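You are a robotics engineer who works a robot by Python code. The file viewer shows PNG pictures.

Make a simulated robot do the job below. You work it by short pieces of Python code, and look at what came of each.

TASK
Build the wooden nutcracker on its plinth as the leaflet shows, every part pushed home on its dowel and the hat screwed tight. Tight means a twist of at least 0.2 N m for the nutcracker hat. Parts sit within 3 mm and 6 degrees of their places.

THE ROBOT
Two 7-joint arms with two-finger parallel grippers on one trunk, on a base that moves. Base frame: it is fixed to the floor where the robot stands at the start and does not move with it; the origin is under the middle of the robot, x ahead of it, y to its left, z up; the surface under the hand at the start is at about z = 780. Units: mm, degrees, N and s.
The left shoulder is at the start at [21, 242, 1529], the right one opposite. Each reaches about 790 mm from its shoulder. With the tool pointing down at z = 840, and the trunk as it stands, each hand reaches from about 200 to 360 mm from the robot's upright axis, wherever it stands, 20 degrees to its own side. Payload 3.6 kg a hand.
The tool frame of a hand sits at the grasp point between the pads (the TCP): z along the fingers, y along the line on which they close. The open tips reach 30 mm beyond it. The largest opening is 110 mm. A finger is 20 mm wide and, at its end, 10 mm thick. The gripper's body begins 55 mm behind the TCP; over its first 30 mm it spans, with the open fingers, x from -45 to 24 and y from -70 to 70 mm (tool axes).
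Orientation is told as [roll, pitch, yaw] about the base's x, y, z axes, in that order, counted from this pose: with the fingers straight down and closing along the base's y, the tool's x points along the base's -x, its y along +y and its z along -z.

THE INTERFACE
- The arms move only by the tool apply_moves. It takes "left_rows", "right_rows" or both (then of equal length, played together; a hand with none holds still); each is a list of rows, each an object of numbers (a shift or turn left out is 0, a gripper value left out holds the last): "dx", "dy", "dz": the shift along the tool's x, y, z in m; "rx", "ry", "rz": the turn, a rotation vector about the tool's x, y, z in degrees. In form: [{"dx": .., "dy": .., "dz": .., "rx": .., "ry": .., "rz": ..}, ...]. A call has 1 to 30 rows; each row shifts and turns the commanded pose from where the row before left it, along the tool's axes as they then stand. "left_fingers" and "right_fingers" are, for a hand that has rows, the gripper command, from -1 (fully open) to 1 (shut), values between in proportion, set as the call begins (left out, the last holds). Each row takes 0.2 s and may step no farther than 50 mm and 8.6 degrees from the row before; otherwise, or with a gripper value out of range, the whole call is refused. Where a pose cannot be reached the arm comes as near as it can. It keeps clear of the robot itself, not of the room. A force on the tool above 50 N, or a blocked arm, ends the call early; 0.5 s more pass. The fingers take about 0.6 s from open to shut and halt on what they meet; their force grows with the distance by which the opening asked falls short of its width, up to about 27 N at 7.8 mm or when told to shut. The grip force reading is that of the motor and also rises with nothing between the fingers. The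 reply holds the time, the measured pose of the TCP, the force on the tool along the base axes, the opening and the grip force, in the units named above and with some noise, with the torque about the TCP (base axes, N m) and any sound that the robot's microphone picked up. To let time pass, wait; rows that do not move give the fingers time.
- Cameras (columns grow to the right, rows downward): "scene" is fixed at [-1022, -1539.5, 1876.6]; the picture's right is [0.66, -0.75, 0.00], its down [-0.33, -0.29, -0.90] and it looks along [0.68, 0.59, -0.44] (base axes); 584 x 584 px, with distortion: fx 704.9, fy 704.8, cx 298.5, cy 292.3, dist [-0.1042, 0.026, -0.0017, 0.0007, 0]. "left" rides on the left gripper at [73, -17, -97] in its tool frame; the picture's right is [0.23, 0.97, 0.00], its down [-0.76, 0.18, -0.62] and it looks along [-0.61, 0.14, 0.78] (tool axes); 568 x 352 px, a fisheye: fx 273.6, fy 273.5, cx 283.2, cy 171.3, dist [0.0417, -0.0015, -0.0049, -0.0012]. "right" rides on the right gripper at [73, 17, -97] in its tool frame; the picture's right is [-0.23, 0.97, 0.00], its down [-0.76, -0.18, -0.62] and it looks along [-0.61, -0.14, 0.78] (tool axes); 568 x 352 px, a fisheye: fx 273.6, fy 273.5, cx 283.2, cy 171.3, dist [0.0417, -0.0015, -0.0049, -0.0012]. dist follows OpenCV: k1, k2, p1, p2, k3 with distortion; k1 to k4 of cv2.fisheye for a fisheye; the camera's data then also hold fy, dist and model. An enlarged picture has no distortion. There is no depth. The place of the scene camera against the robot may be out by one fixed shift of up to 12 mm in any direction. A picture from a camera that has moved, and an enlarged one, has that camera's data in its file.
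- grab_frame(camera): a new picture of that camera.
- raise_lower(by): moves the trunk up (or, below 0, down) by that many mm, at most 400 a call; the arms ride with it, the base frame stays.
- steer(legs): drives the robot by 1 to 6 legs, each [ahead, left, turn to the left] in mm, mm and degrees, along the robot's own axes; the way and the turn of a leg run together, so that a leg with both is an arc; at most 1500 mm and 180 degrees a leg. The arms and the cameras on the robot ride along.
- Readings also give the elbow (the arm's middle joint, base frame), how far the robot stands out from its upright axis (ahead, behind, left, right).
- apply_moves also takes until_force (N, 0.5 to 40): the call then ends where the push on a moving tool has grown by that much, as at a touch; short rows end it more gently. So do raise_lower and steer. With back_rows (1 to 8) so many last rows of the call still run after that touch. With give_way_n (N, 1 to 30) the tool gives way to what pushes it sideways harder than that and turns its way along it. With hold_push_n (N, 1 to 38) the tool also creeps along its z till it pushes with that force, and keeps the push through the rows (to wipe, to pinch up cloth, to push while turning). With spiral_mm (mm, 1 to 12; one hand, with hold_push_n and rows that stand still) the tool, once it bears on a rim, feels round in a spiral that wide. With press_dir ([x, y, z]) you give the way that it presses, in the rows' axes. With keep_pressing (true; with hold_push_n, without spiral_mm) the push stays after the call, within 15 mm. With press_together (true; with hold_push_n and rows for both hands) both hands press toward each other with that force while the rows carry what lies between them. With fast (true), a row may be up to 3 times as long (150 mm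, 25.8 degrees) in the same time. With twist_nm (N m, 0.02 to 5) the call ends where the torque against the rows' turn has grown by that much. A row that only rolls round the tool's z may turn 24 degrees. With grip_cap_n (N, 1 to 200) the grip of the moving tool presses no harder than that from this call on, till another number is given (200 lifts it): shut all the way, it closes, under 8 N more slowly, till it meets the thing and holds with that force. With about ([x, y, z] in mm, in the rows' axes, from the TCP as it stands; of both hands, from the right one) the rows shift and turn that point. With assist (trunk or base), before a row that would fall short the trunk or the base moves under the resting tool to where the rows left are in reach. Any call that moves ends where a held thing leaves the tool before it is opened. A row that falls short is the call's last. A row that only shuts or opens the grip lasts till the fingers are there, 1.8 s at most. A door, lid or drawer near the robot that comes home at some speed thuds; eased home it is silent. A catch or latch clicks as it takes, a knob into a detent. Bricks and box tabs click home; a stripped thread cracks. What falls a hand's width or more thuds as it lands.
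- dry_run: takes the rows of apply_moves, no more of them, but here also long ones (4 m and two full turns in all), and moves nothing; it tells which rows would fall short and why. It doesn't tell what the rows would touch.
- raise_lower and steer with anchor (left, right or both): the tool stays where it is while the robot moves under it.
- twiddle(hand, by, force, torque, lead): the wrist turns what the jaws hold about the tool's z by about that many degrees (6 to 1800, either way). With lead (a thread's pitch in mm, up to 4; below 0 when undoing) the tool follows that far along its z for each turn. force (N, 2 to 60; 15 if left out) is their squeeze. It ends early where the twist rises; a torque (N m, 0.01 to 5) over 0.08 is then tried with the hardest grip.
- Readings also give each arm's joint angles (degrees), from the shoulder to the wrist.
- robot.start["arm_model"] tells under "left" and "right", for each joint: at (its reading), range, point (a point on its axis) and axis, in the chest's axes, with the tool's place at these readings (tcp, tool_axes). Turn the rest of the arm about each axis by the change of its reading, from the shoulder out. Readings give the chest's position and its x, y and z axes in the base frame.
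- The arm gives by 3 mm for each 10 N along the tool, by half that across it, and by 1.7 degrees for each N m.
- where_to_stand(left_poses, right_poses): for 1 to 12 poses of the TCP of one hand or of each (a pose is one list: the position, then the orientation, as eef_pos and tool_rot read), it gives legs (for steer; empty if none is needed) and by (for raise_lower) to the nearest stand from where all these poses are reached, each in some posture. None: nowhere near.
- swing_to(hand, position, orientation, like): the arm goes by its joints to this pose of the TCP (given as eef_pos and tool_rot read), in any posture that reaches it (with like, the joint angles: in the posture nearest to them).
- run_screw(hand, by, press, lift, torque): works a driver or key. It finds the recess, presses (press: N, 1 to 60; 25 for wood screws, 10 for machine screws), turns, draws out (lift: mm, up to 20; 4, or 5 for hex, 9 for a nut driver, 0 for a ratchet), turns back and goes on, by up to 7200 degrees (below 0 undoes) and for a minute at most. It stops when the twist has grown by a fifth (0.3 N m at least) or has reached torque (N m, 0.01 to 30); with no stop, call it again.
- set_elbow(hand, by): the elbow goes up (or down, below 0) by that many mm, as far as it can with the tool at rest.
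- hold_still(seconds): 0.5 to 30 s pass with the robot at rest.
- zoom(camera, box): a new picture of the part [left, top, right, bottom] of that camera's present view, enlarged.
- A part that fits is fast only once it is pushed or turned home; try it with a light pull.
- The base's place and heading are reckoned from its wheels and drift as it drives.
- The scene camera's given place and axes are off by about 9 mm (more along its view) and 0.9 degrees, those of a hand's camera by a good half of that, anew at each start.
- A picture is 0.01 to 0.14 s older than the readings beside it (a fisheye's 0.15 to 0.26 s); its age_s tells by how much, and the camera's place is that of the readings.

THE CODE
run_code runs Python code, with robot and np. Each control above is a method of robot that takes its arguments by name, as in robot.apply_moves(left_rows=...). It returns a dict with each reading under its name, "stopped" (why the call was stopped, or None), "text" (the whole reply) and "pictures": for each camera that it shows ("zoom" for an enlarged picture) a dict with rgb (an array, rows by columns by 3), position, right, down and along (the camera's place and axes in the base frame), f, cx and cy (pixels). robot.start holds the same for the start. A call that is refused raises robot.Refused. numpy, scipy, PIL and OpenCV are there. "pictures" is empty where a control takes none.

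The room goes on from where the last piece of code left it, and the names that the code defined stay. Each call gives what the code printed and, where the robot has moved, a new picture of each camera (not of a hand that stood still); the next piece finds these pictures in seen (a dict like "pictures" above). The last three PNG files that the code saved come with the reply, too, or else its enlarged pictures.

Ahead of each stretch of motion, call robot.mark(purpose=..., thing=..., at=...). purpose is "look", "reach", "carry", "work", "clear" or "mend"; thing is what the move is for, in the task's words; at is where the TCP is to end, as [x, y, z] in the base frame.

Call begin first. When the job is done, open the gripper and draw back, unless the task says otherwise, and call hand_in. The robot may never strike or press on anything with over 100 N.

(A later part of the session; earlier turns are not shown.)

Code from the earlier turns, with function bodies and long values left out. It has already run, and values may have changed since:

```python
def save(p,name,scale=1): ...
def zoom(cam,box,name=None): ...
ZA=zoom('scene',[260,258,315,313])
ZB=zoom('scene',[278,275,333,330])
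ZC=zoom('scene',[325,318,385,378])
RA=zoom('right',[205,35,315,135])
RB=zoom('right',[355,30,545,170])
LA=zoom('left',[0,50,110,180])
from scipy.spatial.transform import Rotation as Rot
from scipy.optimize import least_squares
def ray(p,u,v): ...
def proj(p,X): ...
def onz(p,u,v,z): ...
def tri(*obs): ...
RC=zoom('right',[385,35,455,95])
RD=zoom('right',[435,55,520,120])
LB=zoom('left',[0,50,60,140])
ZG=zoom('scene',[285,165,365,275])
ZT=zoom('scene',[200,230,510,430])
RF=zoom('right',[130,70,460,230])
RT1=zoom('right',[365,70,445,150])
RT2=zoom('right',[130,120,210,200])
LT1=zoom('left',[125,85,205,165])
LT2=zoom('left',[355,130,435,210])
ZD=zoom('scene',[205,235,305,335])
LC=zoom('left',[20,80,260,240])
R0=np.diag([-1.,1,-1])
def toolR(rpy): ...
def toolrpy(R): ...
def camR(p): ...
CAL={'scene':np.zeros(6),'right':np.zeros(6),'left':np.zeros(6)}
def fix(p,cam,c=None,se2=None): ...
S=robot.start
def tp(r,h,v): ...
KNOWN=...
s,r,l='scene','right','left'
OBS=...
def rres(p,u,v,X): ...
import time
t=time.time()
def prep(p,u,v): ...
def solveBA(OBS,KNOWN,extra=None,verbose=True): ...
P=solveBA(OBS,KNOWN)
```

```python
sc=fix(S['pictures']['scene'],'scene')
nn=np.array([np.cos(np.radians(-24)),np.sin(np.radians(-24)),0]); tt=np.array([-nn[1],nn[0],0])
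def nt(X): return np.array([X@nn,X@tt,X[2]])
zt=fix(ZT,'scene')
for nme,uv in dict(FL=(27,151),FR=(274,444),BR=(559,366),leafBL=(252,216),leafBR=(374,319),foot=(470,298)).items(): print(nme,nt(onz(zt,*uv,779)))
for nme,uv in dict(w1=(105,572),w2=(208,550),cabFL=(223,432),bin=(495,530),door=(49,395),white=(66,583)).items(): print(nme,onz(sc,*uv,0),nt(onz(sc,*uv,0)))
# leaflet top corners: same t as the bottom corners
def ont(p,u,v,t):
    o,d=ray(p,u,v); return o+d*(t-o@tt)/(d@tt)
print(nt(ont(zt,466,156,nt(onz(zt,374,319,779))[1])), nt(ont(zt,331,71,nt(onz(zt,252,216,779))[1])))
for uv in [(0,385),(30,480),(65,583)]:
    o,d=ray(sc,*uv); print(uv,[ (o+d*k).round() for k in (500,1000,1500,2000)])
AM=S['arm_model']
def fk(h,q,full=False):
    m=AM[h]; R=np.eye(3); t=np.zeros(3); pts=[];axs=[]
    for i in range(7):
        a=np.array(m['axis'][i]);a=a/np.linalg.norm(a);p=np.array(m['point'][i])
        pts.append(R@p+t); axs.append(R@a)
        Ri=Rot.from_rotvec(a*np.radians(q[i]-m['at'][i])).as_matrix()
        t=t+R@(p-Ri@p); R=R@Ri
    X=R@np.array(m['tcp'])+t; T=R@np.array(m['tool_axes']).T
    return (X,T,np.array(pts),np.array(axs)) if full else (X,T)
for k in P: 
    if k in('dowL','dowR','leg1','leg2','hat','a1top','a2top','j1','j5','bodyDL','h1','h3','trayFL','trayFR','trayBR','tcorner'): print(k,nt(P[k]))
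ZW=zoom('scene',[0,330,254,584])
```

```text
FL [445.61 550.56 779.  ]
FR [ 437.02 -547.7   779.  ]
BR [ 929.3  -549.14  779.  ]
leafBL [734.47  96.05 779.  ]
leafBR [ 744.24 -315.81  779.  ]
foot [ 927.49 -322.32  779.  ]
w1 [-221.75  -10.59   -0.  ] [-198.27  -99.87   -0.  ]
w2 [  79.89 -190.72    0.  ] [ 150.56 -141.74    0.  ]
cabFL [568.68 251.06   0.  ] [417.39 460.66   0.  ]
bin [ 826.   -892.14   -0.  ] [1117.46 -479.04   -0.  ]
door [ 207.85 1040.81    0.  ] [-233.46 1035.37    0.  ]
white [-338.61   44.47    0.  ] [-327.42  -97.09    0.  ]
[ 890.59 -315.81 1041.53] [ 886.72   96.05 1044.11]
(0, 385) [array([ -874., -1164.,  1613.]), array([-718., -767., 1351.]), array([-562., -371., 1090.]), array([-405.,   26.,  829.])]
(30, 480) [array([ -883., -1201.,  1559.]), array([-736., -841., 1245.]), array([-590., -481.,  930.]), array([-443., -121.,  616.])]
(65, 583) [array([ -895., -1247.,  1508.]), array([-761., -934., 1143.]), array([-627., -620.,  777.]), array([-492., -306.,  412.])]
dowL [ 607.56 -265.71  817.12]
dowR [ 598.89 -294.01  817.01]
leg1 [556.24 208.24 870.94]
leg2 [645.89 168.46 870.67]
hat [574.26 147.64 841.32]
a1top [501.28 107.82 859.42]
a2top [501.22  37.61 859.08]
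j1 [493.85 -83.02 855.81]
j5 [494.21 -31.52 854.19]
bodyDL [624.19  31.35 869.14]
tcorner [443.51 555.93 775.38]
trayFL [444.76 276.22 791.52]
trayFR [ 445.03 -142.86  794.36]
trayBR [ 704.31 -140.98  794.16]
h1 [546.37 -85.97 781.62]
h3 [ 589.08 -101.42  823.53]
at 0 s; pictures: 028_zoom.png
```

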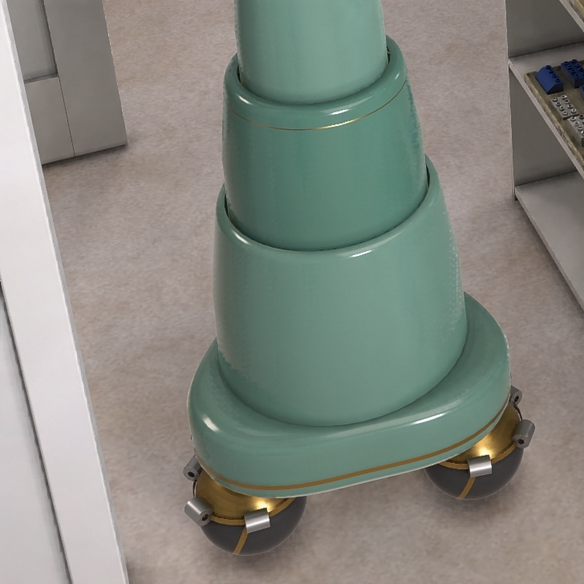

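```python
def ik(h,X,T,q0,chest,Rc,it=60,qref=None):
    Xc=Rc.T@(np.array(X,float)-chest); Tc=Rc.T@T; q=np.array(q0,float); rg=np.array(AM[h]['range'])
    for k in range(it):
        x,t,pts,ax=fk(h,q,True)
        e=np.concatenate([(Xc-x)/300,Rot.from_matrix(Tc@t.T).as_rotvec()])
        if np.linalg.norm(e)<1e-4 and k>3: break
        J=np.vstack([np.cross(ax,x-pts).T/300,ax.T])
        Ji=J.T@np.linalg.inv(J@J.T+1e-3*np.eye(6))
        dq=np.degrees(Ji@e)
        m=np.abs(dq).max()
        if m>12: dq*=12/m
        q=np.clip(q+dq,rg[:,0]+2,rg[:,1]-2)
    x,t,pts,ax=fk(h,q,True)
    return q,np.linalg.norm(Xc-x),np.degrees(np.linalg.norm(Rot.from_matrix(Tc@t.T).as_rotvec())),pts@Rc.T+chest
def Rz(a): return Rot.from_euler('z',a,degrees=True).as_matrix()
def down(yaw): return toolR([0,0,yaw])
def frame(z,x):
    z=np.array(z,float);z/=np.linalg.norm(z);x=np.array(x,float);x-=z*(x@z);x/=np.linalg.norm(x);return np.stack([x,np.cross(z,x),z],1)
def hd(a): return np.array([np.cos(np.radians(a)),np.sin(np.radians(a)),0])
UP=np.array([0,0,1.])
def tilted(dirdeg,th,cam_out=True):
    z=hd(dirdeg)*np.sin(np.radians(th))-UP*np.cos(np.radians(th)); return frame(z,-hd(dirdeg) if cam_out else hd(dirdeg))
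F0=np.array([437.2,-501,0]); eb=hd(-41); el=hd(49)
def slerpR(A,B,s): return Rot.from_rotvec(s*Rot.from_matrix(B@A.T).as_rotvec()).as_matrix()@A
def test(n,t,drop):
    chest=n*nn+t*tt+np.array([0,0,1528.6-drop]); Rc=Rz(-24)
    L=[('start',chest*[1,1,0]+Rc@[363,340,1114],down(-24)),('leg1',[593,-36,850],down(-131)),('pl',F0+[0,0,875],down(-131)),('leg2',[659,-109,850],down(-131)),('body',[580,-240,850],down(-12)),('pb',F0+[0,0,950],down(-41)),
       ('jaw',[434,-255,860],down(-24)),('pj',F0+[0,0,960],down(-131)),('head',[498,-301,825],down(-227)),('mid',F0+[0,0,1030],down(-130)),('ph',F0+[0,0,1000],down(-41)),('hat',[585,-99,835],down(-41)),('phat',F0+[0,0,1090],down(-41)),
       ('arm',np.array([501,-105,855])+hd(66)*17,tilted(-114,30)),('pa1',F0+el*55+[0,0,950],tilted(-131,30)),('mid',F0-eb*100+[0,0,1100],tilted(-41,30)),('pa2',F0-el*75+[0,0,950],tilted(49,30))]
    q=AM['left']['at']; Xp,Tp=L[0][1],L[0][2]
    for nme,X,T in L:
        for s_ in np.linspace(.2,1,5): q,e,a,pts=ik('left',np.array(Xp)*(1-s_)+np.array(X)*s_,slerpR(Tp,T,s_),q,chest,Rc)
        Xp,Tp=X,T
        print(nme,q.round(),round(e,1),round(a,1),'elbow',nt(pts[3]).round())
    for xs in (1,-1):
      for q0 in ([30,40,-30,100,60,-80,0],[30,20,-60,100,-60,80,0],[30,20,-60,100,120,-80,100]):
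        q,e,a,pts=ik('right',F0-eb*30+[0,0,975],frame(eb,xs*UP),q0,chest,Rc,200); print('hold',xs,q.round(),round(e,1),round(a,1),nt(pts[3]).round())
test(160,-280,300)
```

```text
start [  70.   66.  -51.  117.  151. -146.  107.] 0.0 0.0 elbow [ 322.  239. 1196.]
leg1 [  18.   27.   16.   83.   73. -139.  -73.] 0.0 0.0 elbow [292. 109. 976.]
pl [  33.  -16.  -26.   74.   57. -142.  -20.] 0.0 0.0 elbow [ 362. -137.  994.]
leg2 [  36.   27.   -2.   62.   67. -123.  -75.] 0.0 0.0 elbow [ 365.  104. 1020.]
body [  30.   -6.   18.   83.   40. -141.   49.] 0.0 0.0 elbow [357. -62. 972.]
pb [  33.  -21.   -9.   82.   58. -162.   78.] 69.9 10.2 elbow [ 362. -154. 1002.]
jaw [   7.  -20.   11.  116.   48. -162.   51.] 0.0 0.0 elbow [ 246. -141.  940.]
pj [  32.  -21.   -3.   86.   47. -162.  -20.] 126.1 14.7 elbow [ 360. -151.  999.]
head [  19.   11.  -17.   94.   71. -140. -130.] 0.0 0.0 elbow [308.  11. 947.]
mid [  68.    5.  -62.   83.  122. -145.   20.] 0.0 0.0 elbow [ 476.  -37. 1127.]
ph [  74.    9.  -76.   83.  116. -124.   97.] 0.0 0.0 elbow [ 483.  -19. 1151.]
hat [ 39.  60. -55.  85.  95. -92.  31.] 0.0 0.0 elbow [ 304.  219. 1100.]
phat [  86.    8.  -75.   82.  131. -130.  103.] 0.0 0.0 elbow [ 492.  -20. 1215.]
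arm [  2.  59. -10.  91. 119. -98. -57.] 0.0 0.0 elbow [ 214.  226. 1064.]
pa1 [  50.   18.  -46.   82.  111. -114.  -22.] 0.0 0.0 elbow [ 424.   36. 1047.]
mid [  80.   21.  -74.  131.  108. -131.  131.] 0.0 0.0 elbow [ 477.   49. 1186.]
pa2 [ 102.  -21. -138.   57.  146.  -95.  170.] 77.8 5.0 elbow [ 462. -168. 1267.]
hold 1 [  46.    2.  -96.   94.   17. -149.  -26.] 0.0 0.0 [ 402. -503. 1009.]
hold 1 [ 100.  -21. -145.   96. -162.  133.  119.] 94.0 28.2 [ 465. -394. 1257.]
hold 1 [ -7. -21. -40.  94.  61.  63.  59.] 0.0 0.0 [ 166. -392.  944.]
hold -1 [ -2. -15. -46.  94. -74. -73.  94.] 0.0 0.0 [ 191. -419.  933.]
hold -1 [  -7.  -21.  -40.   94.   61.   63. -121.] 0.0 0.0 [ 166. -392.  944.]
hold -1 [  51.    1. -102.   94.   34. -159.  168.] 0.0 0.0 [ 420. -499. 1029.]
at 0 s; pictures: none, as the robot has not moved
```

```python
def rv(a,t):
    K=np.array([[0,-a[2],a[1]],[a[2],0,-a[0]],[-a[1],a[0],0]]); return np.eye(3)+np.sin(t)*K+(1-np.cos(t))*K@K
def cr(a,b): return np.array([a[1]*b[2]-a[2]*b[1],a[2]*b[0]-a[0]*b[2],a[0]*b[1]-a[1]*b[0]])
def sp1(a,u,v):
    u=u-a*(a@u);v=v-a*(a@v);return np.arctan2(a@cr(u,v),u@v)
def dec3(R,a1,a2,a3):
    u=a3;v=R@a3;c=a1@a2
    al=(c*(a2@u)-a1@v)/(c*c-1);be=(c*(a1@v)-a2@u)/(c*c-1);x=cr(a1,a2)
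    g=(1-al*al-be*be-2*al*be*c)/(x@x)
    if g<0: return []
    out=[]
    for sg in (1,-1):
        z=al*a1+be*a2+sg*np.sqrt(g)*x
        t2=sp1(a2,u,z);t1=sp1(a1,z,v)
        Rr=(rv(a1,t1)@rv(a2,t2)).T@R
        out.append((t1,t2,sp1(a3,a2,Rr@a2)))
    return out
GEO={}
for h in AM:
    m=AM[h];A=np.array(m['axis']);A/=np.linalg.norm(A,axis=1)[:,None];Pn=np.array(m['point'])
    GEO[h]=dict(A=A,S=Pn[1],E=Pn[3],W=Pn[5],T=np.array(m['tool_axes']).T,at=np.array(m['at']),rg=np.array(m['range']))
    g=GEO[h]; qs=np.arange(2,144.01,.25); g['qs']=qs
    g['ds']=np.array([np.linalg.norm(g['E']+rv(A[3],np.radians(q-g['at'][3]))@(g['W']-g['E'])-g['S']) for q in qs])
    g['L']=np.linalg.norm(np.array(m['tcp'])-g['W'])
def sols(h,X,T,chest,Rc,step=10):
    g=GEO[h];A=g['A'];Xc=Rc.T@(np.array(X,float)-chest);Tc=Rc.T@T
    W=Xc-Tc[:,2]*g['L'];d=np.linalg.norm(W-g['S']); i0=np.argmax(g['ds'])
    if d>g['ds'].max() or d<g['ds'].min(): return []
    q4=np.interp(-d,-g['ds'][i0:],g['qs'][i0:]);R4=rv(A[3],np.radians(q4-g['at'][3]))
    w0=g['E']+R4@(g['W']-g['E'])-g['S'];w0/=np.linalg.norm(w0);w1=(W-g['S'])/d
    ax=cr(w0,w1);Ra=rv(ax/np.linalg.norm(ax),np.arccos(np.clip(w0@w1,-1,1)));out=[]
    for sw in range(-180,180,step):
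        Rs=rv(w1,np.radians(sw))@Ra
        for t123 in dec3(Rs,A[0],A[1],A[2]):
            q123=(np.degrees(t123)+g['at'][:3]+180)%360-180
            if np.any(q123<g['rg'][:3,0]) or np.any(q123>g['rg'][:3,1]): continue
            for t567 in dec3((Rs@R4).T@Tc@g['T'].T,A[4],A[5],A[6]):
                q=np.concatenate([q123,[q4],(np.degrees(t567)+g['at'][4:]+180)%360-180])
                mg=np.minimum(q-g['rg'][:,0],g['rg'][:,1]-q)
                if mg.min()>0: out.append((mg.min(),q,Rc@(g['S']+Rs@(g['E']-g['S']))+chest))
    return out
def best(h,X,T,chest,Rc,sign=None):
    so=[x for x in sols(h,X,T,chest,Rc) if sign is None or np.sign(x[1][5])==sign]
    return max(so,key=lambda x:x[0]) if so else None
L=[('leg2',[659,-109,850],down(-131)),('pl',F0+[0,0,875],down(-131)),('pb',F0+[0,0,950],down(-41)),('jaw',[434,-255,860],down(-24)),('pj',F0+[0,0,990],down(-131)),('ph',F0+[0,0,1030],down(-41)),('phat',F0+[0,0,1090],down(-131)),
   ('pa1',F0+el*55+[0,0,950],tilted(-131,30)),('pa2',F0-el*75+[0,0,950],tilted(49,30)),('pa2in',F0-el*75+[0,0,950],tilted(49,40,False))]
print([a[0] for a in L],'hold up, hold down')
for n in (160,200):
  for t in (-280,-340,-400):
    for drop in (220,280):
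        chest=n*nn+t*tt+np.array([0,0,1528.6-drop]); Rc=Rz(-24)
        r_=[best('left',X,T,chest,Rc,-1) for _,X,T in L]+[best('right',F0-eb*30+[0,0,975],frame(eb,xs*UP),chest,Rc) for xs in (1,-1)]
        print(n,t,drop,[None if x is None else int(x[0]) for x in r_])
```

```text
['leg2', 'pl', 'pb', 'jaw', 'pj', 'ph', 'phat', 'pa1', 'pa2', 'pa2in'] hold up, hold down
160 -280 220 [42, 26, 30, 39, 31, 32, 32, 46, None, None, 23, 23]
160 -280 280 [56, 29, 31, 30, 32, 32, 32, 48, 1, None, 24, 24]
160 -340 220 [18, 36, 40, 39, 41, 42, 43, 50, 9, 7, 10, 10]
160 -340 280 [43, 39, 42, 30, 42, 43, 34, 49, 15, 9, 13, 13]
160 -400 220 [None, 46, 50, 42, 51, 49, 43, 52, 14, 19, None, None]
160 -400 280 [None, 49, 50, 33, 48, 43, 33, 45, 18, 19, 0, 0]
200 -280 220 [59, 30, 33, 31, 34, 34, 35, 51, 3, None, 23, 23]
200 -280 280 [68, 32, 34, 22, 35, 35, 34, 51, 5, None, 25, 25]
200 -340 220 [46, 40, 43, 31, 44, 44, 42, 54, 15, 9, 12, 12]
200 -340 280 [59, 43, 45, 22, 43, 42, 33, 49, 16, 9, 14, 14]
200 -400 220 [18, 50, 45, 34, 41, 39, 36, 54, 21, 19, None, None]
200 -400 280 [43, 47, 40, 25, 38, 36, 33, 46, 24, 20, 1, 1]
at 0 s; pictures: none, as the robot has not moved
```

```python
tgt=180*nn-310*tt
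x,y,hh=S['robot x, y, heading']
th=np.radians(-24-hh); d=Rz(-hh)[:2,:2]@(tgt[:2]-[x,y])
V=np.array([[np.sin(th),-(1-np.cos(th))],[1-np.cos(th),np.sin(th)]])/th
leg=np.linalg.solve(V,d); print(tgt,leg)
robot.mark(purpose='reach',thing='first leg',at=[593,-36,850])
R1=robot.steer(legs=[[float(leg[0]),float(leg[1]),float(np.degrees(th))]])
print(R1['text'])
```

```text
[  38.35 -356.41    0.  ] [ 113.33 -340.14]
time: 2.8
left_eef_pos: [511.7, -194.2, 1115.6]
left_tool_rot: [0.1, 0.1, -23.6]
left_ft_force: [-0.3, 0.3, 0.3]
left_ft_torque: [-0.01, 0.0, -0.02]
left_grip_width: 109.9
left_finger_force: 0.1
left_joint angles: [20.3, 52.6, -39.5, 102.7, 85.1, -103.2, 65.9]
left_elbow: [336.0, 33.9, 1345.4]
right_eef_pos: [194.4, -908.2, 1111.8]
right_tool_rot: [0.1, 0.0, -23.6]
right_ft_force: [0.3, 0.4, 0.2]
right_ft_torque: [0.02, 0.01, 0.04]
right_grip_width: 109.9
right_finger_force: 0.2
right_joint angles: [21.5, 64.6, -42.9, 93.6, 89.8, -87.8, 46.9]
right_elbow: [-77.7, -868.1, 1394.6]
trunk travel left (down, up): [-642.0, 121.0]
robot x, y, heading: [41.4, -358.4, -23.5]
stands out: [420.0, 305.0, 556.0, 587.0]
chest position: [42.9, -360.6, 1528.4]
chest axes: [[0.9159, -0.4014, -0.0037], [0.4014, 0.9159, 0.0008], [0.0031, -0.0023, 1.0]]
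at 3 s; pictures: scene, right, left
```

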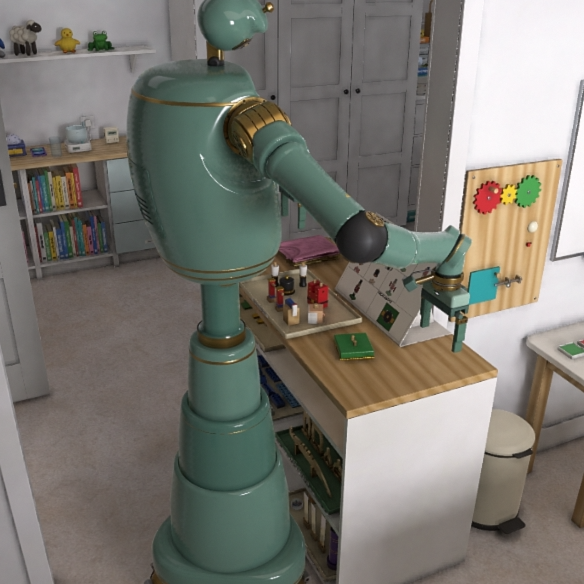

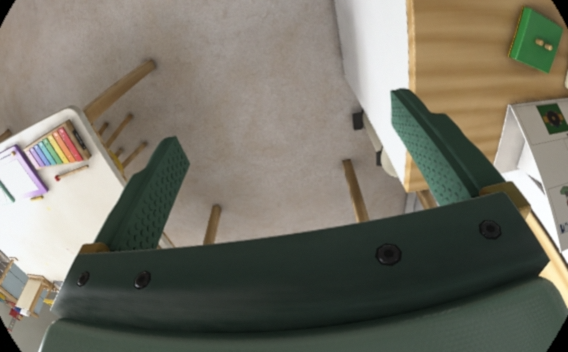

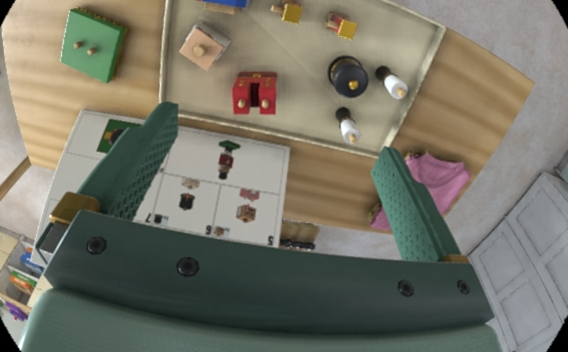

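```python
B1=zoom('left',[50,0,140,90]); B2=zoom('left',[320,45,420,145]); B3=zoom('left',[222,58,288,124])
```

```text
at 3 s; pictures: 031_zoom.png, 032_zoom.png, 033_zoom.png
```

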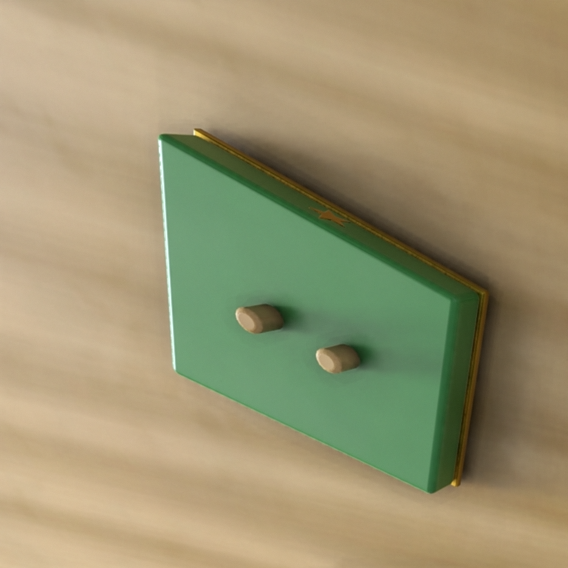

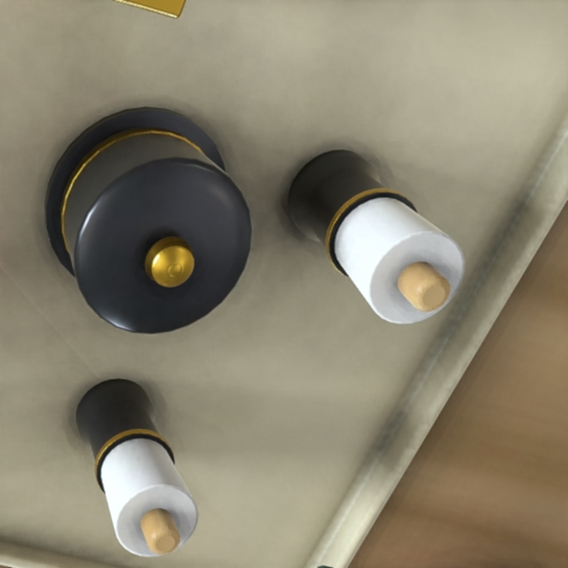

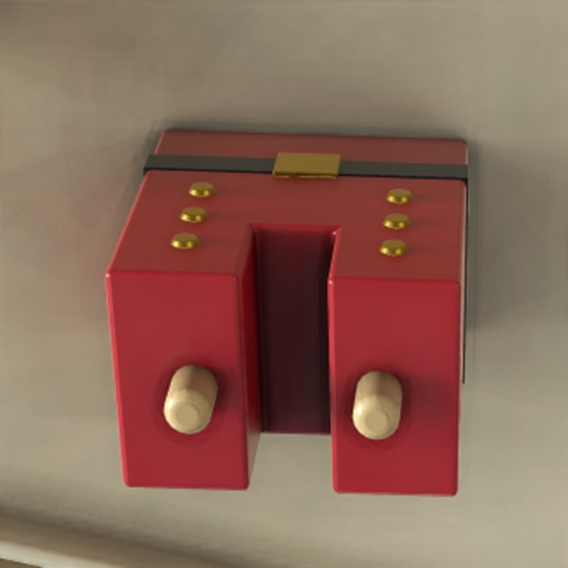

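```python
B4=zoom('left',[172,0,252,80]); B5=zoom('left',[265,0,365,100]); B6=zoom('right',[495,0,568,80])
```

```text
at 3 s; pictures: 034_zoom.png, 035_zoom.png, 036_zoom.png
```

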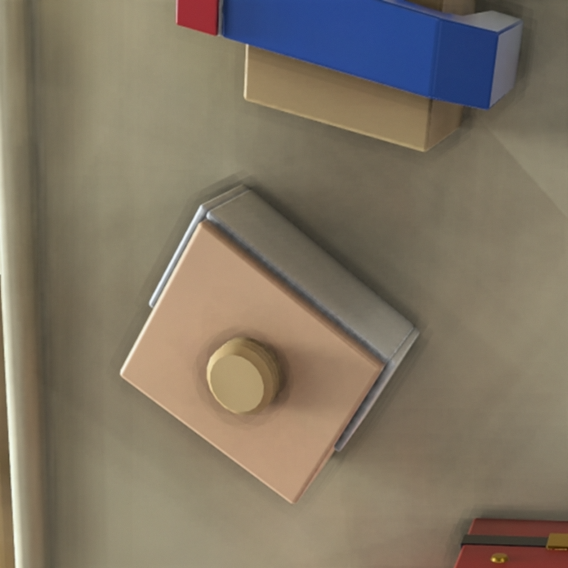

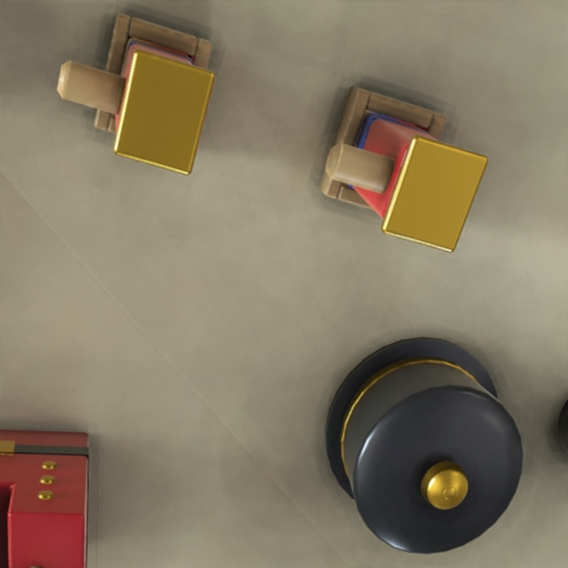

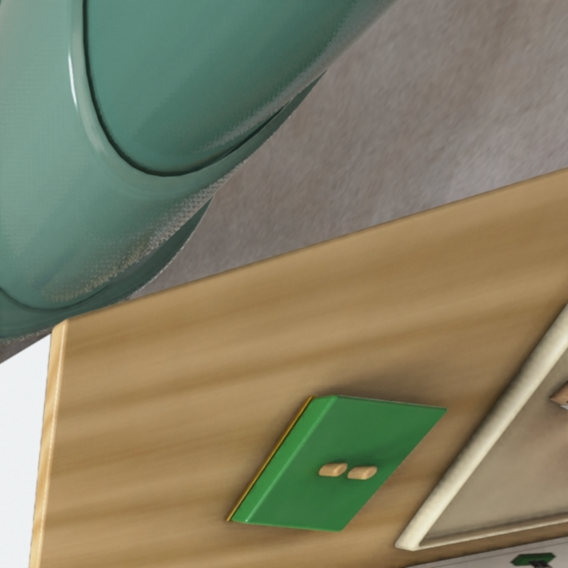

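```python
SB=dict(seen)
robot.mark(purpose='reach',thing='first leg',at=[593,-36,850])
R2=robot.raise_lower(by=-270,anchor='left')
print(R2['text'])
```

```text
time: 7.5
left_eef_pos: [510.9, -192.6, 1116.2]
left_tool_rot: [0.0, 0.1, -23.6]
left_ft_force: [-0.8, 0.2, 0.1]
left_ft_torque: [0.02, 0.02, -0.01]
left_grip_width: 109.9
left_finger_force: 0.1
left_joint angles: [63.8, 71.1, -44.5, 124.9, 143.9, -138.8, 103.1]
left_elbow: [407.1, 61.7, 1218.2]
right_eef_pos: [196.4, -906.8, 842.3]
right_tool_rot: [-0.1, 0.1, -23.5]
right_ft_force: [-0.1, 0.3, 0.2]
right_ft_torque: [-0.02, 0.0, -0.01]
right_grip_width: 109.9
right_finger_force: 0.1
right_joint angles: [23.5, 70.6, -46.0, 100.0, 88.8, -81.4, 48.5]
right_elbow: [-68.6, -888.3, 1150.3]
trunk travel left (down, up): [-372.0, 391.0]
robot x, y, heading: [41.4, -358.1, -23.5]
stands out: [419.0, 305.0, 604.0, 599.0]
chest position: [71.7, -371.6, 1261.8]
chest axes: [[0.9124, -0.3996, -0.0892], [0.4012, 0.916, 0.0], [0.0817, -0.0358, 0.996]]
at 8 s; pictures: scene, right
```

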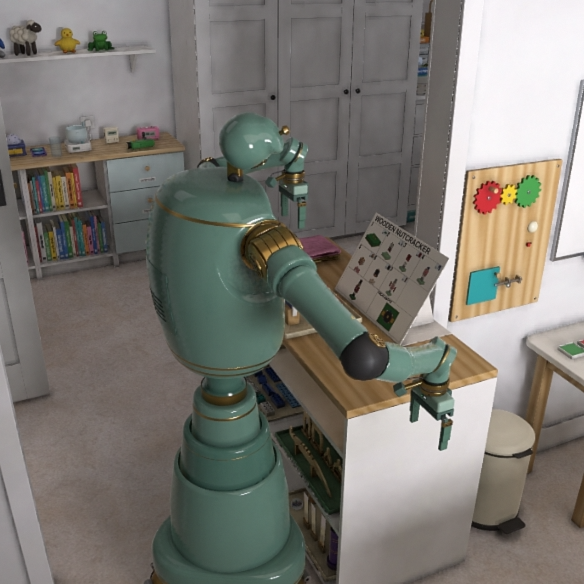

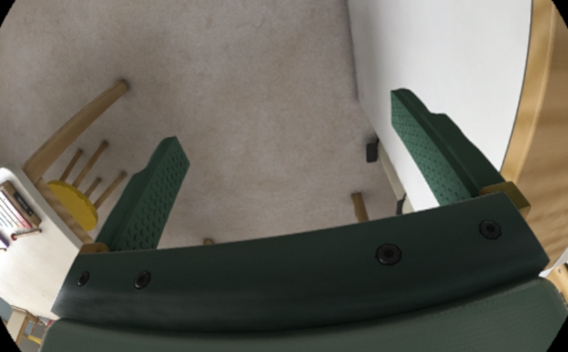

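```python
from scipy.sparse import lil_matrix
EP0=set(id(p) for p in (RA,RB,RC,RD,RF,RT1,RT2,LA,LB,LC,LT1,LT2))
SE2=np.zeros(3)
def add(pic,cam,**kw):
    for n,uv in kw.items(): OBS.setdefault(n,[]).append((cam,pic,*uv))
def fx(p,c): return fix(p,c,se2=SE2 if (c=='scene' or id(p) in EP0) else None)
def solveBA(extra=None,verbose=True,show=None):
    global SE2,P
    names=[n for n in OBS if len(OBS[n])>1]; ci={'scene':0,'right':1,'left':2}
    X0=np.array([tri(*[(fx(p,c),u,v) for c,p,u,v in OBS[n]])[0] for n in names])
    al=[(c,p,u,v,i) for i,n in enumerate(names) for c,p,u,v in OBS[n]]+[(c,p,u,v,len(names)+i) for i,(c,p,u,v,X,sg) in enumerate(KNOWN)]
    pr=[prep(p,u,v) for c,p,u,v,i in al]
    C=np.array([ci[a[0]] for a in al]);I=np.array([a[4] for a in al]);O=np.array([a[0] for a in pr]);M=np.array([a[1] for a in pr]);D=np.array([a[2] for a in pr])
    nk=len(KNOWN); E=np.array([(a[0]=='scene' or id(a[1]) in EP0) for a in al]); E[-nk:]=False
    XK=np.array([k[4] for k in KNOWN])
    dist=np.linalg.norm(np.vstack([X0,XK])[I]-O,axis=1)
    sg=np.where(C==0,.7,0.15+dist*0.0009); sg[-nk:]=[k[5] for k in KNOWN]
    # a small error of each hand pose as read
    keys=[None if (a[0]=='scene' or j>=len(al)-nk) else tuple(np.round(np.array(a[1]['position'])/3)) for j,a in enumerate(al)]
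    uk=[None]+sorted(set(k for k in keys if k)); G=np.array([uk.index(k) for k in keys]); ng=len(uk)-1
    n0=21+6*ng
    def res(x):
        c=x[:18].reshape(3,6); X=np.vstack([x[n0:].reshape(-1,3),XK]); g=np.vstack([np.zeros(6),x[21:n0].reshape(-1,6)])
        cc=c[C]+g[G]
        o=O+np.einsum('nij,nj->ni',M,cc[:,:3]); d=np.einsum('nij,nj->ni',M,Rot.from_rotvec(np.radians(cc[:,3:])).apply(D))
        Z=Rz(x[20]); o[E]=o[E]@Z.T+[x[18],x[19],0]; d[E]=d[E]@Z.T
        w=X[I]-o; return w-d*np.sum(w*d,1)[:,None]
    def f(x):
        c=x[:18].reshape(3,6); g=x[21:n0].reshape(-1,6)
        return np.concatenate([(res(x)/sg[:,None]).ravel(),c[0,:3]/10,c[0,3:]/.7,c[1,:3]/5,c[1,3:]/.5,c[2,:3]/5,c[2,3:]/.5,x[18:20]/15,x[20:21]/1.5,(g[:,:3]/.25).ravel(),(g[:,3:]/.05).ravel()]+([extra(dict(zip(names,x[n0:].reshape(-1,3))))] if extra else []))
    x=np.concatenate([CAL['scene'],CAL['right'],CAL['left'],SE2,np.zeros(6*ng),X0.ravel()])
    for it in range(4):
        r0=f(x); J=np.stack([(f(x+1e-4*e_)-r0)/1e-4 for e_ in np.eye(len(x))],1)
        w=1/np.sqrt(np.maximum(1,np.abs(r0)/2)) if it else np.ones(len(r0))
        x=x-np.linalg.lstsq(J*w[:,None],r0*w,rcond=None)[0]
    CAL['scene'],CAL['right'],CAL['left'],SE2=x[:6],x[6:12],x[12:18],x[18:21]
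    P=dict(zip(names,x[n0:].reshape(-1,3))); e=np.linalg.norm(res(x),axis=1)
    if verbose:
        print(CAL,SE2); print('sd',np.sqrt(np.diag(np.linalg.inv(J.T@J)))[6:21]); print('pose dev',np.abs(x[21:n0].reshape(-1,6)).max(0))
        for i,n in enumerate(names):
            if show is None or n in show or (e[I==i]/sg[I==i]).max()>2.5: print(n,P[n],e[I==i].round(1))
        print(e[-nk:])
    return P
add(B1,l,dowR=(245,319),dowL=(324,360),pFR=(160,137),pFL=(455,299),pBL=(431,493),pBR=(173,371),gFR=(194,129),gFL=(488,291))
add(B2,l,leg1=(431,296),leg2=(163,542),hat=(174,270))
add(B3,l,bodyDL=(377,420),bodyDR=(186,413),btn1=(393,248),btn3=(399,196),btn4=(185,241),btn6=(202,190),tFR=(107,271),tFL=(461,282),tBL=(457,496),tBR=(123,486),sFR=(237,275),sFL=(330,279),sfR=(251,223),sfL=(341,226),bFR=(162,129),bFL=(468,140))
add(ZB,s,bodyDR=(455,85),tFR=(430,151),tFL=(314,83),tBR=(531,119),sFR=(387,125),sFL=(356,108),sfR=(385,194),sfL=(355,176),bFL=(310,299),hBa=(329,383),hBb=(330,308),stud=(403,309))
add(LB,l,tFL=(112,423),tBL=(152,493),sFL=(53,406),bFL=(292,369))
add(B4,l,h3=(120,374),h4=(293,503),hBa=(203,221),hBb=(383,368),stud=(236,383),j6=(489,109),b3=(244,98))
add(B5,l,a1top=(435,194),a2top=(165,113),a1dow=(329,161),a2dow=(60,79))
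add(B6,r,dowL=(372,472),dowR=(343,469),pFL=(447,408),pFR=(333,396),pBR=(248,524),pBL=(340,531),gFR=(310,397))
def lev(P):
    out=[]
    for grp in (['dowL','dowR'],['pFL','pFR','pBL','pBR'],['gFL','gFR'],['leg1','leg2'],['bodyDL','bodyDR'],['tFR','tFL','tBR','tBL'],['a1top','a2top'],['h3','h4','hBa','hBb']):
        z=np.array([P[k][2] for k in grp]); out+=list((z-z.mean())/0.3)
    return np.array(out)
P=solveBA(lev)
```

```text
{'scene': array([  6.69,  14.13, -15.82,  -0.7 ,   0.21,  -0.64]), 'right': array([-0.18, -2.13, 11.56, -0.  ,  0.04,  0.12]), 'left': array([ 1.63, -3.85,  4.47,  0.14,  0.18,  0.09])} [ 1.61  1.29 -0.47]
sd [0.42 0.57 0.56 0.2  0.12 0.09 0.39 0.61 0.59 0.22 0.1  0.08 1.09 1.41 0.14]
pose dev [0.05 0.13 0.07 0.04 0.02 0.05]
dowL [ 444.68 -492.3   817.74] [0.3 0.1 0.2 0.6]
dowR [ 424.97 -514.36  817.71] [0.5 0.1 0.1 0.4]
pFL [ 434.43 -430.42  802.32] [0.2 0.6 0.5 1.3]
pFR [ 363.04 -511.53  802.16] [0.9 0.4 1.1 1.6]
pBR [ 436.78 -576.05  802.54] [0.7 1.2 0.2 2.4]
pBL [ 507.92 -495.2   802.3 ] [0.8 0.4 0.1 0.3]
gFR [ 360.87 -511.66  781.9 ] [0.5 0.4 0.4 0.5]
gFL [ 434.57 -427.53  781.8 ] [0.2 0.4 0.6]
leg1 [595.3  -40.27 871.11] [0.5 0.4 0.4 0.3]
leg2 [ 660.56 -113.26  871.12] [0.2 0.4 0.3]
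hat [ 587.04 -102.56  841.53] [0.2 0.7 0.7 0.8]
a1top [ 503.24 -108.65  859.57] [0.2 0.2 0.2 0.2]
a2top [ 474.02 -172.41  859.48] [0.6 0.5 0.2 0.3]
a1dow [ 493.06 -131.9   848.37] [0.7 0.6 0.8 0.7]
a2dow [ 463.59 -195.92  848.7 ] [0.8 0.5 0.2]
j1 [ 417.36 -279.18  855.96] [0.3 0.2]
j2 [ 430.21 -284.83  855.63] [0.1 0.1]
j3 [ 419.18 -276.96  815.85] [0.1 0.1]
j4 [ 431.27 -282.68  815.43] [0. 0.]
j5 [ 439.05 -232.46  854.37] [0. 0.]
j6 [ 456.47 -230.59  845.14] [4.8 1.4 2.3]
b1 [ 411.59 -265.34  781.81] [0.4 0.3]
b2 [ 445.81 -280.57  780.86] [0.1 0. ]
b3 [ 444.95 -281.22  837.32] [0.3 0.3 0.1]
b4 [ 426.8  -230.17  837.4 ] [0.3 0.2]
bodyDL [ 584.25 -228.69  869.56] [0.1 1.  0.4]
btn1 [ 565.33 -222.42  843.98] [0.3 0.5 0.1]
btn3 [ 565.48 -222.45  817.39] [0.3 0.3 0.1]
btn4 [ 557.68 -257.65  843.78] [0.3 0.6 0.1]
btn6 [ 557.78 -257.65  817.41] [0.4 0.3 0.1]
tcorner [636.72 323.06 775.21] [0.1 0.1]
trayFL [522.16  68.12 791.5 ] [2.2 2.8 0.3]
trayFR [ 348.14 -313.16  794.41] [0.5 0.3]
trayBR [ 584.43 -419.38  794.96] [0.2 0.1]
leafBR [ 541.32 -598.88  784.35] [0.3 0.2]
h1 [ 463.89 -303.74  782.02] [0.1 0.1]
h2 [ 495.54 -336.44  780.81] [0.2 0.2]
h3 [ 494.35 -336.58  825.43] [0.3 1.1 0.8]
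h4 [ 531.47 -305.94  825.31] [0.2 0.  0.2]
nose [ 514.25 -330.41  800.61] [0.2 0.2]
bodyDR [ 577.44 -260.05  869.52] [0.1 0.2]
tFR [ 555.33 -268.81  857.77] [0.2 0.3]
tFL [ 568.07 -211.06  857.74] [0.2 0.3 0.4]
tBL [ 606.67 -219.38  857.77] [0.1 0.2]
tBR [ 593.67 -277.73  857.77] [0.2 0.4]
sFR [ 560.02 -247.6   857.89] [0.1 0.1]
sFL [ 563.9  -232.3   857.27] [0.2 0.4 0.6]
sfR [ 559.85 -247.44  834.07] [0. 0.]
sfL [ 563.5  -232.06  833.7 ] [0.1 0.2]
bFL [ 569.13 -210.85  781.75] [0.1 0.6 1.1]
hBa [ 466.13 -303.46  825.26] [0.3 0.2]
hBb [ 504.18 -272.08  825.19] [0.6 0.2]
stud [ 498.74 -305.02  837.81] [0. 0.]
[0.35 0.34 0.36 0.34 0.33 0.51 0.41 0.29 1.08 0.67 0.93 0.63]
at 8 s; pictures: none, as the robot has not moved
```

```python
OBS['j6']=OBS['j6'][:2]
P=solveBA(lev,verbose=False)
LAST=R2
def pose(h,r_=None):
    r_=r_ or LAST; return np.array(r_[h+'_eef_pos'],float),toolR(r_[h+'_tool_rot'])
def wcmd(w): return float(np.clip(1-2*w/110,-1,1))
def path(X0,T0,vias,vmax=42,wmax=8.2,blend=40,ease=True):
    Xs=[np.array(X0,float)]+[np.array(v[0],float) for v in vias]; Ts=[T0]+[v[1] for v in vias]
    PX=[];PT=[]
    def lin(i,s_): return Xs[i]*(1-s_)+Xs[i+1]*s_, slerpR(Ts[i],Ts[i+1],s_)
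    Ls=[max(np.linalg.norm(Xs[i+1]-Xs[i]),1e-6) for i in range(len(vias))]
    bl=[0]+[(vias[i][2] if len(vias[i])>2 else blend) for i in range(len(vias)-1)]+[0]
    for i in range(len(vias)):
        a=min(bl[i]/Ls[i],.5); b=1-min(bl[i+1]/Ls[i],.5)
        for s_ in np.linspace(a,b,30): x,t_=lin(i,s_); PX.append(x);PT.append(t_)
        if i<len(vias)-1:
            xa,ta=lin(i,b); xb,tb=lin(i+1,min(bl[i+1]/Ls[i+1],.5))
            for s_ in np.linspace(0,1,20)[1:-1]:
                PX.append((1-s_)**2*xa+2*s_*(1-s_)*Xs[i+1]+s_**2*xb); PT.append(slerpR(slerpR(ta,Ts[i+1],s_),slerpR(Ts[i+1],tb,s_),s_))
    PX=np.array(PX); RR=Rot.from_matrix(np.array(PT))
    c=np.maximum(np.linalg.norm(np.diff(PX,axis=0),axis=1)/vmax,np.degrees((RR[1:]*RR[:-1].inv()).magnitude())/wmax)+1e-9
    cum=np.concatenate([[0],np.cumsum(c)]); tot=cum[-1]
    n=1
    while True:
        w=np.ones(n)
        if ease and n>=3: w[0]=.5;w[-1]=.4
        if ease and n>=6: w[1]=.85;w[-2]=.75
        if w.sum()>=tot: break
        n+=1
    ss=np.minimum(np.cumsum(w)/w.sum()*tot,tot)
    from scipy.spatial.transform import Slerp
    sl=Slerp(cum,RR)
    return [(np.array([np.interp(s_,cum,PX[:,k]) for k in range(3)]),sl(s_).as_matrix()) for s_ in ss]
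def torows(X,T,ps):
    rows=[]
    for x,t_ in ps:
        d=T.T@(x-X)/1000; w=np.degrees(Rot.from_matrix(T.T@t_).as_rotvec())
        rows.append(dict(dx=float(d[0]),dy=float(d[1]),dz=float(d[2]),rx=float(w[0]),ry=float(w[1]),rz=float(w[2]))); X,T=x,t_
    return rows
def brief(r_,hs=('left',)):
    print('t',r_['time'],'stopped:',r_['stopped'])
    for h in hs: print(' ',h,r_[h+'_eef_pos'],r_[h+'_tool_rot'],'F',r_[h+'_ft_force'],'M',r_[h+'_ft_torque'],'w',r_[h+'_grip_width'],r_[h+'_finger_force'],'q',r_[h+'_joint angles'],'elb',r_[h+'_elbow'])
    std=('time','left_','right_','trunk','robot x','stands','chest')
    for ln in r_['text'].split('\n'):
        if ln.strip() and not ln.startswith(std): print('  >',ln)
def mv(h,rows,w=None,quiet=False,**kw):
    global LAST
    a={h+'_rows':rows}
    if w is not None: a[h+'_fingers']=wcmd(w)
    LAST=robot.apply_moves(**a,**kw)
    if not quiet: brief(LAST,(h,))
    return LAST
def rowsto(h,vias,**pk):
    X,T=pose(h); return torows(X,T,path(X,T,vias,**pk))
YL=-131.5
rows=rowsto('left',[(P['leg1']*[1,1,0]+[0,0,935],down(YL))])
print(len(rows)); dr=robot.dry_run(left_rows=rows); print(dr)
```

```text
15
{'stopped': None, 'text': 'every row is in reach', 'every row is in reach': '', 'pictures': {}}
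at 8 s; pictures: scene
```

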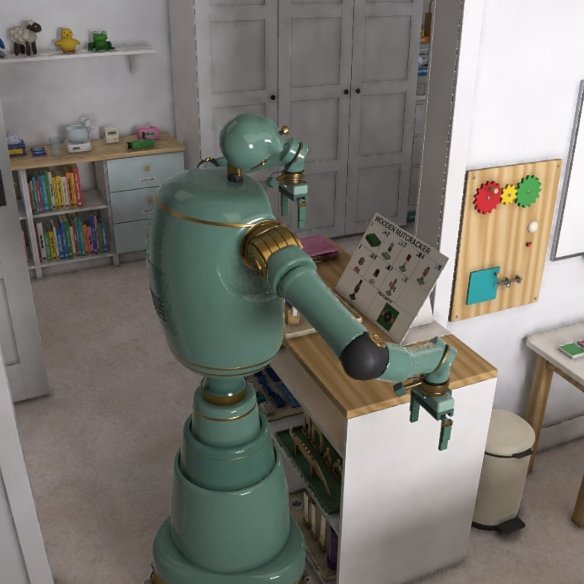

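```python
def go(h,vias,w=None,pk={},**kw):
    rows=rowsto(h,vias,**pk)
    dr=robot.dry_run(**{h+'_rows':rows})
    if 'every row is in reach' not in dr['text']:
        print('DRY:',dr['text']); raise RuntimeError('not in reach')
    return mv(h,rows,w,**kw)
robot.mark(purpose='reach',thing='first leg',at=[595,-40,862])
go('left',[(P['leg1']*[1,1,0]+[0,0,935],down(YL))],w=50)
def zat(cam,X,half,name=None):
    p=robot.grab_frame(camera=cam)['pictures'][cam]
    u,v=proj(fx(p,cam),X)[0]; H,W=p['rgb'].shape[:2]
    u=np.clip(u,half,W-half); v=np.clip(v,half,H-half)
    return zoom(cam,[int(u-half),int(v-half),int(u+half),int(v+half)],name)
C1=zat('left',P['leg1']-[0,0,30],60); print(proj(fx(C1,l),P['leg1']))
C2=zat('left',P['leg2']-[0,0,20],45); print(proj(fx(C2,l),P['leg2']))
```

```text
t 11.1 stopped: None
  left [596.5, -41.5, 934.3] [-0.1, -0.1, -131.6] F [-0.8, -0.3, 1.2] M [0.02, 0.0, 0.02] w 49.7 0.1 q [8.9, 58.3, 2.3, 95.7, 101.3, -122.6, -61.9] elb [328.1, 71.0, 1095.2]
  > left joints allow a turn about the tool's z of: [110.0, -240.0]
[[286.43 391.38]]
[[311.1  378.97]]
at 11 s; pictures: scene, left, 044_zoom.png, 046_zoom.png
```

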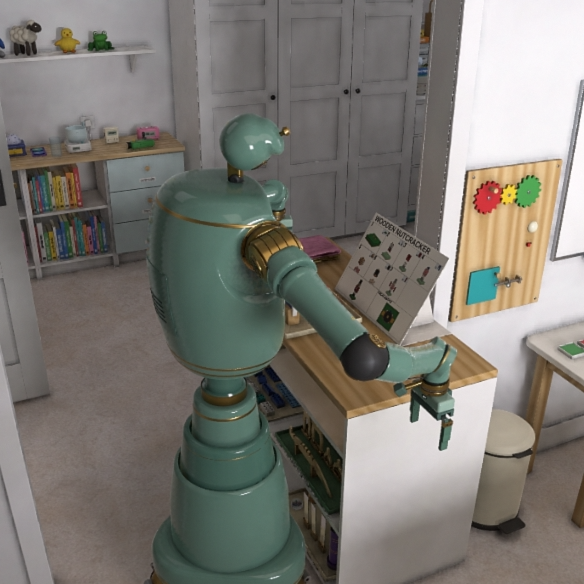

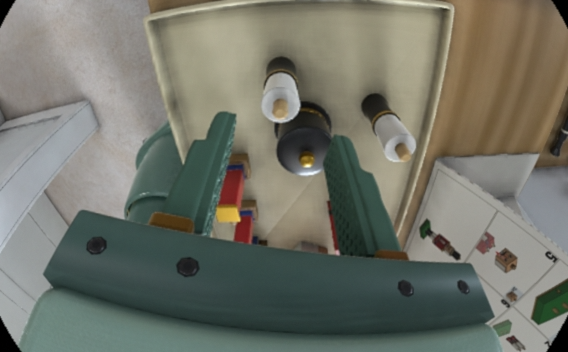

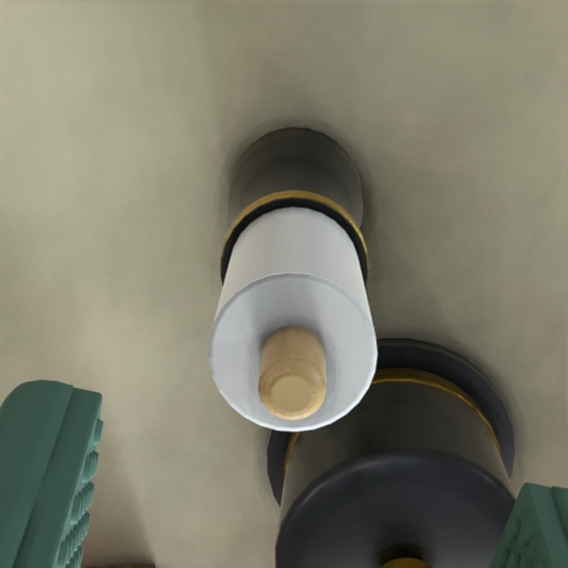

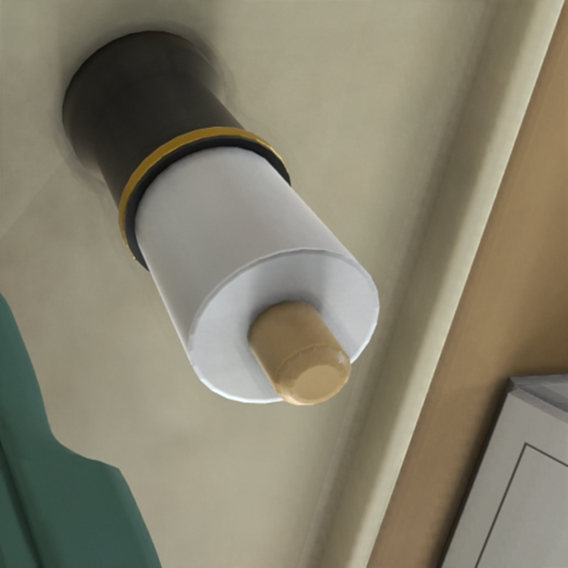

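```python
add(C1,l,leg1=(293,393)); add(C2,l,leg2=(317,382))
C3=zat('left',P['hat']-[0,0,20],45); print(proj(fx(C3,l),P['hat']))
C4=zat('left',P['a1top']-[0,0,30],45); print(proj(fx(C4,l),P['a1top']))
C5=zoom('left',[205,90,375,200])
RC5=LAST
print(proj(fx(C5,l),[tp(LAST,l,[x_,y_,30]) for y_ in (-24.85,24.85) for x_ in (10,-10)]))
```

```text
[[290.1  374.48]]
[[269.42 418.64]]
[[109.84 194.63]
 [ 95.33 300.04]
 [415.14 257.74]
 [377.06 353.25]]
at 11 s; pictures: 049_zoom.png, 051_zoom.png, 052_zoom.png
```

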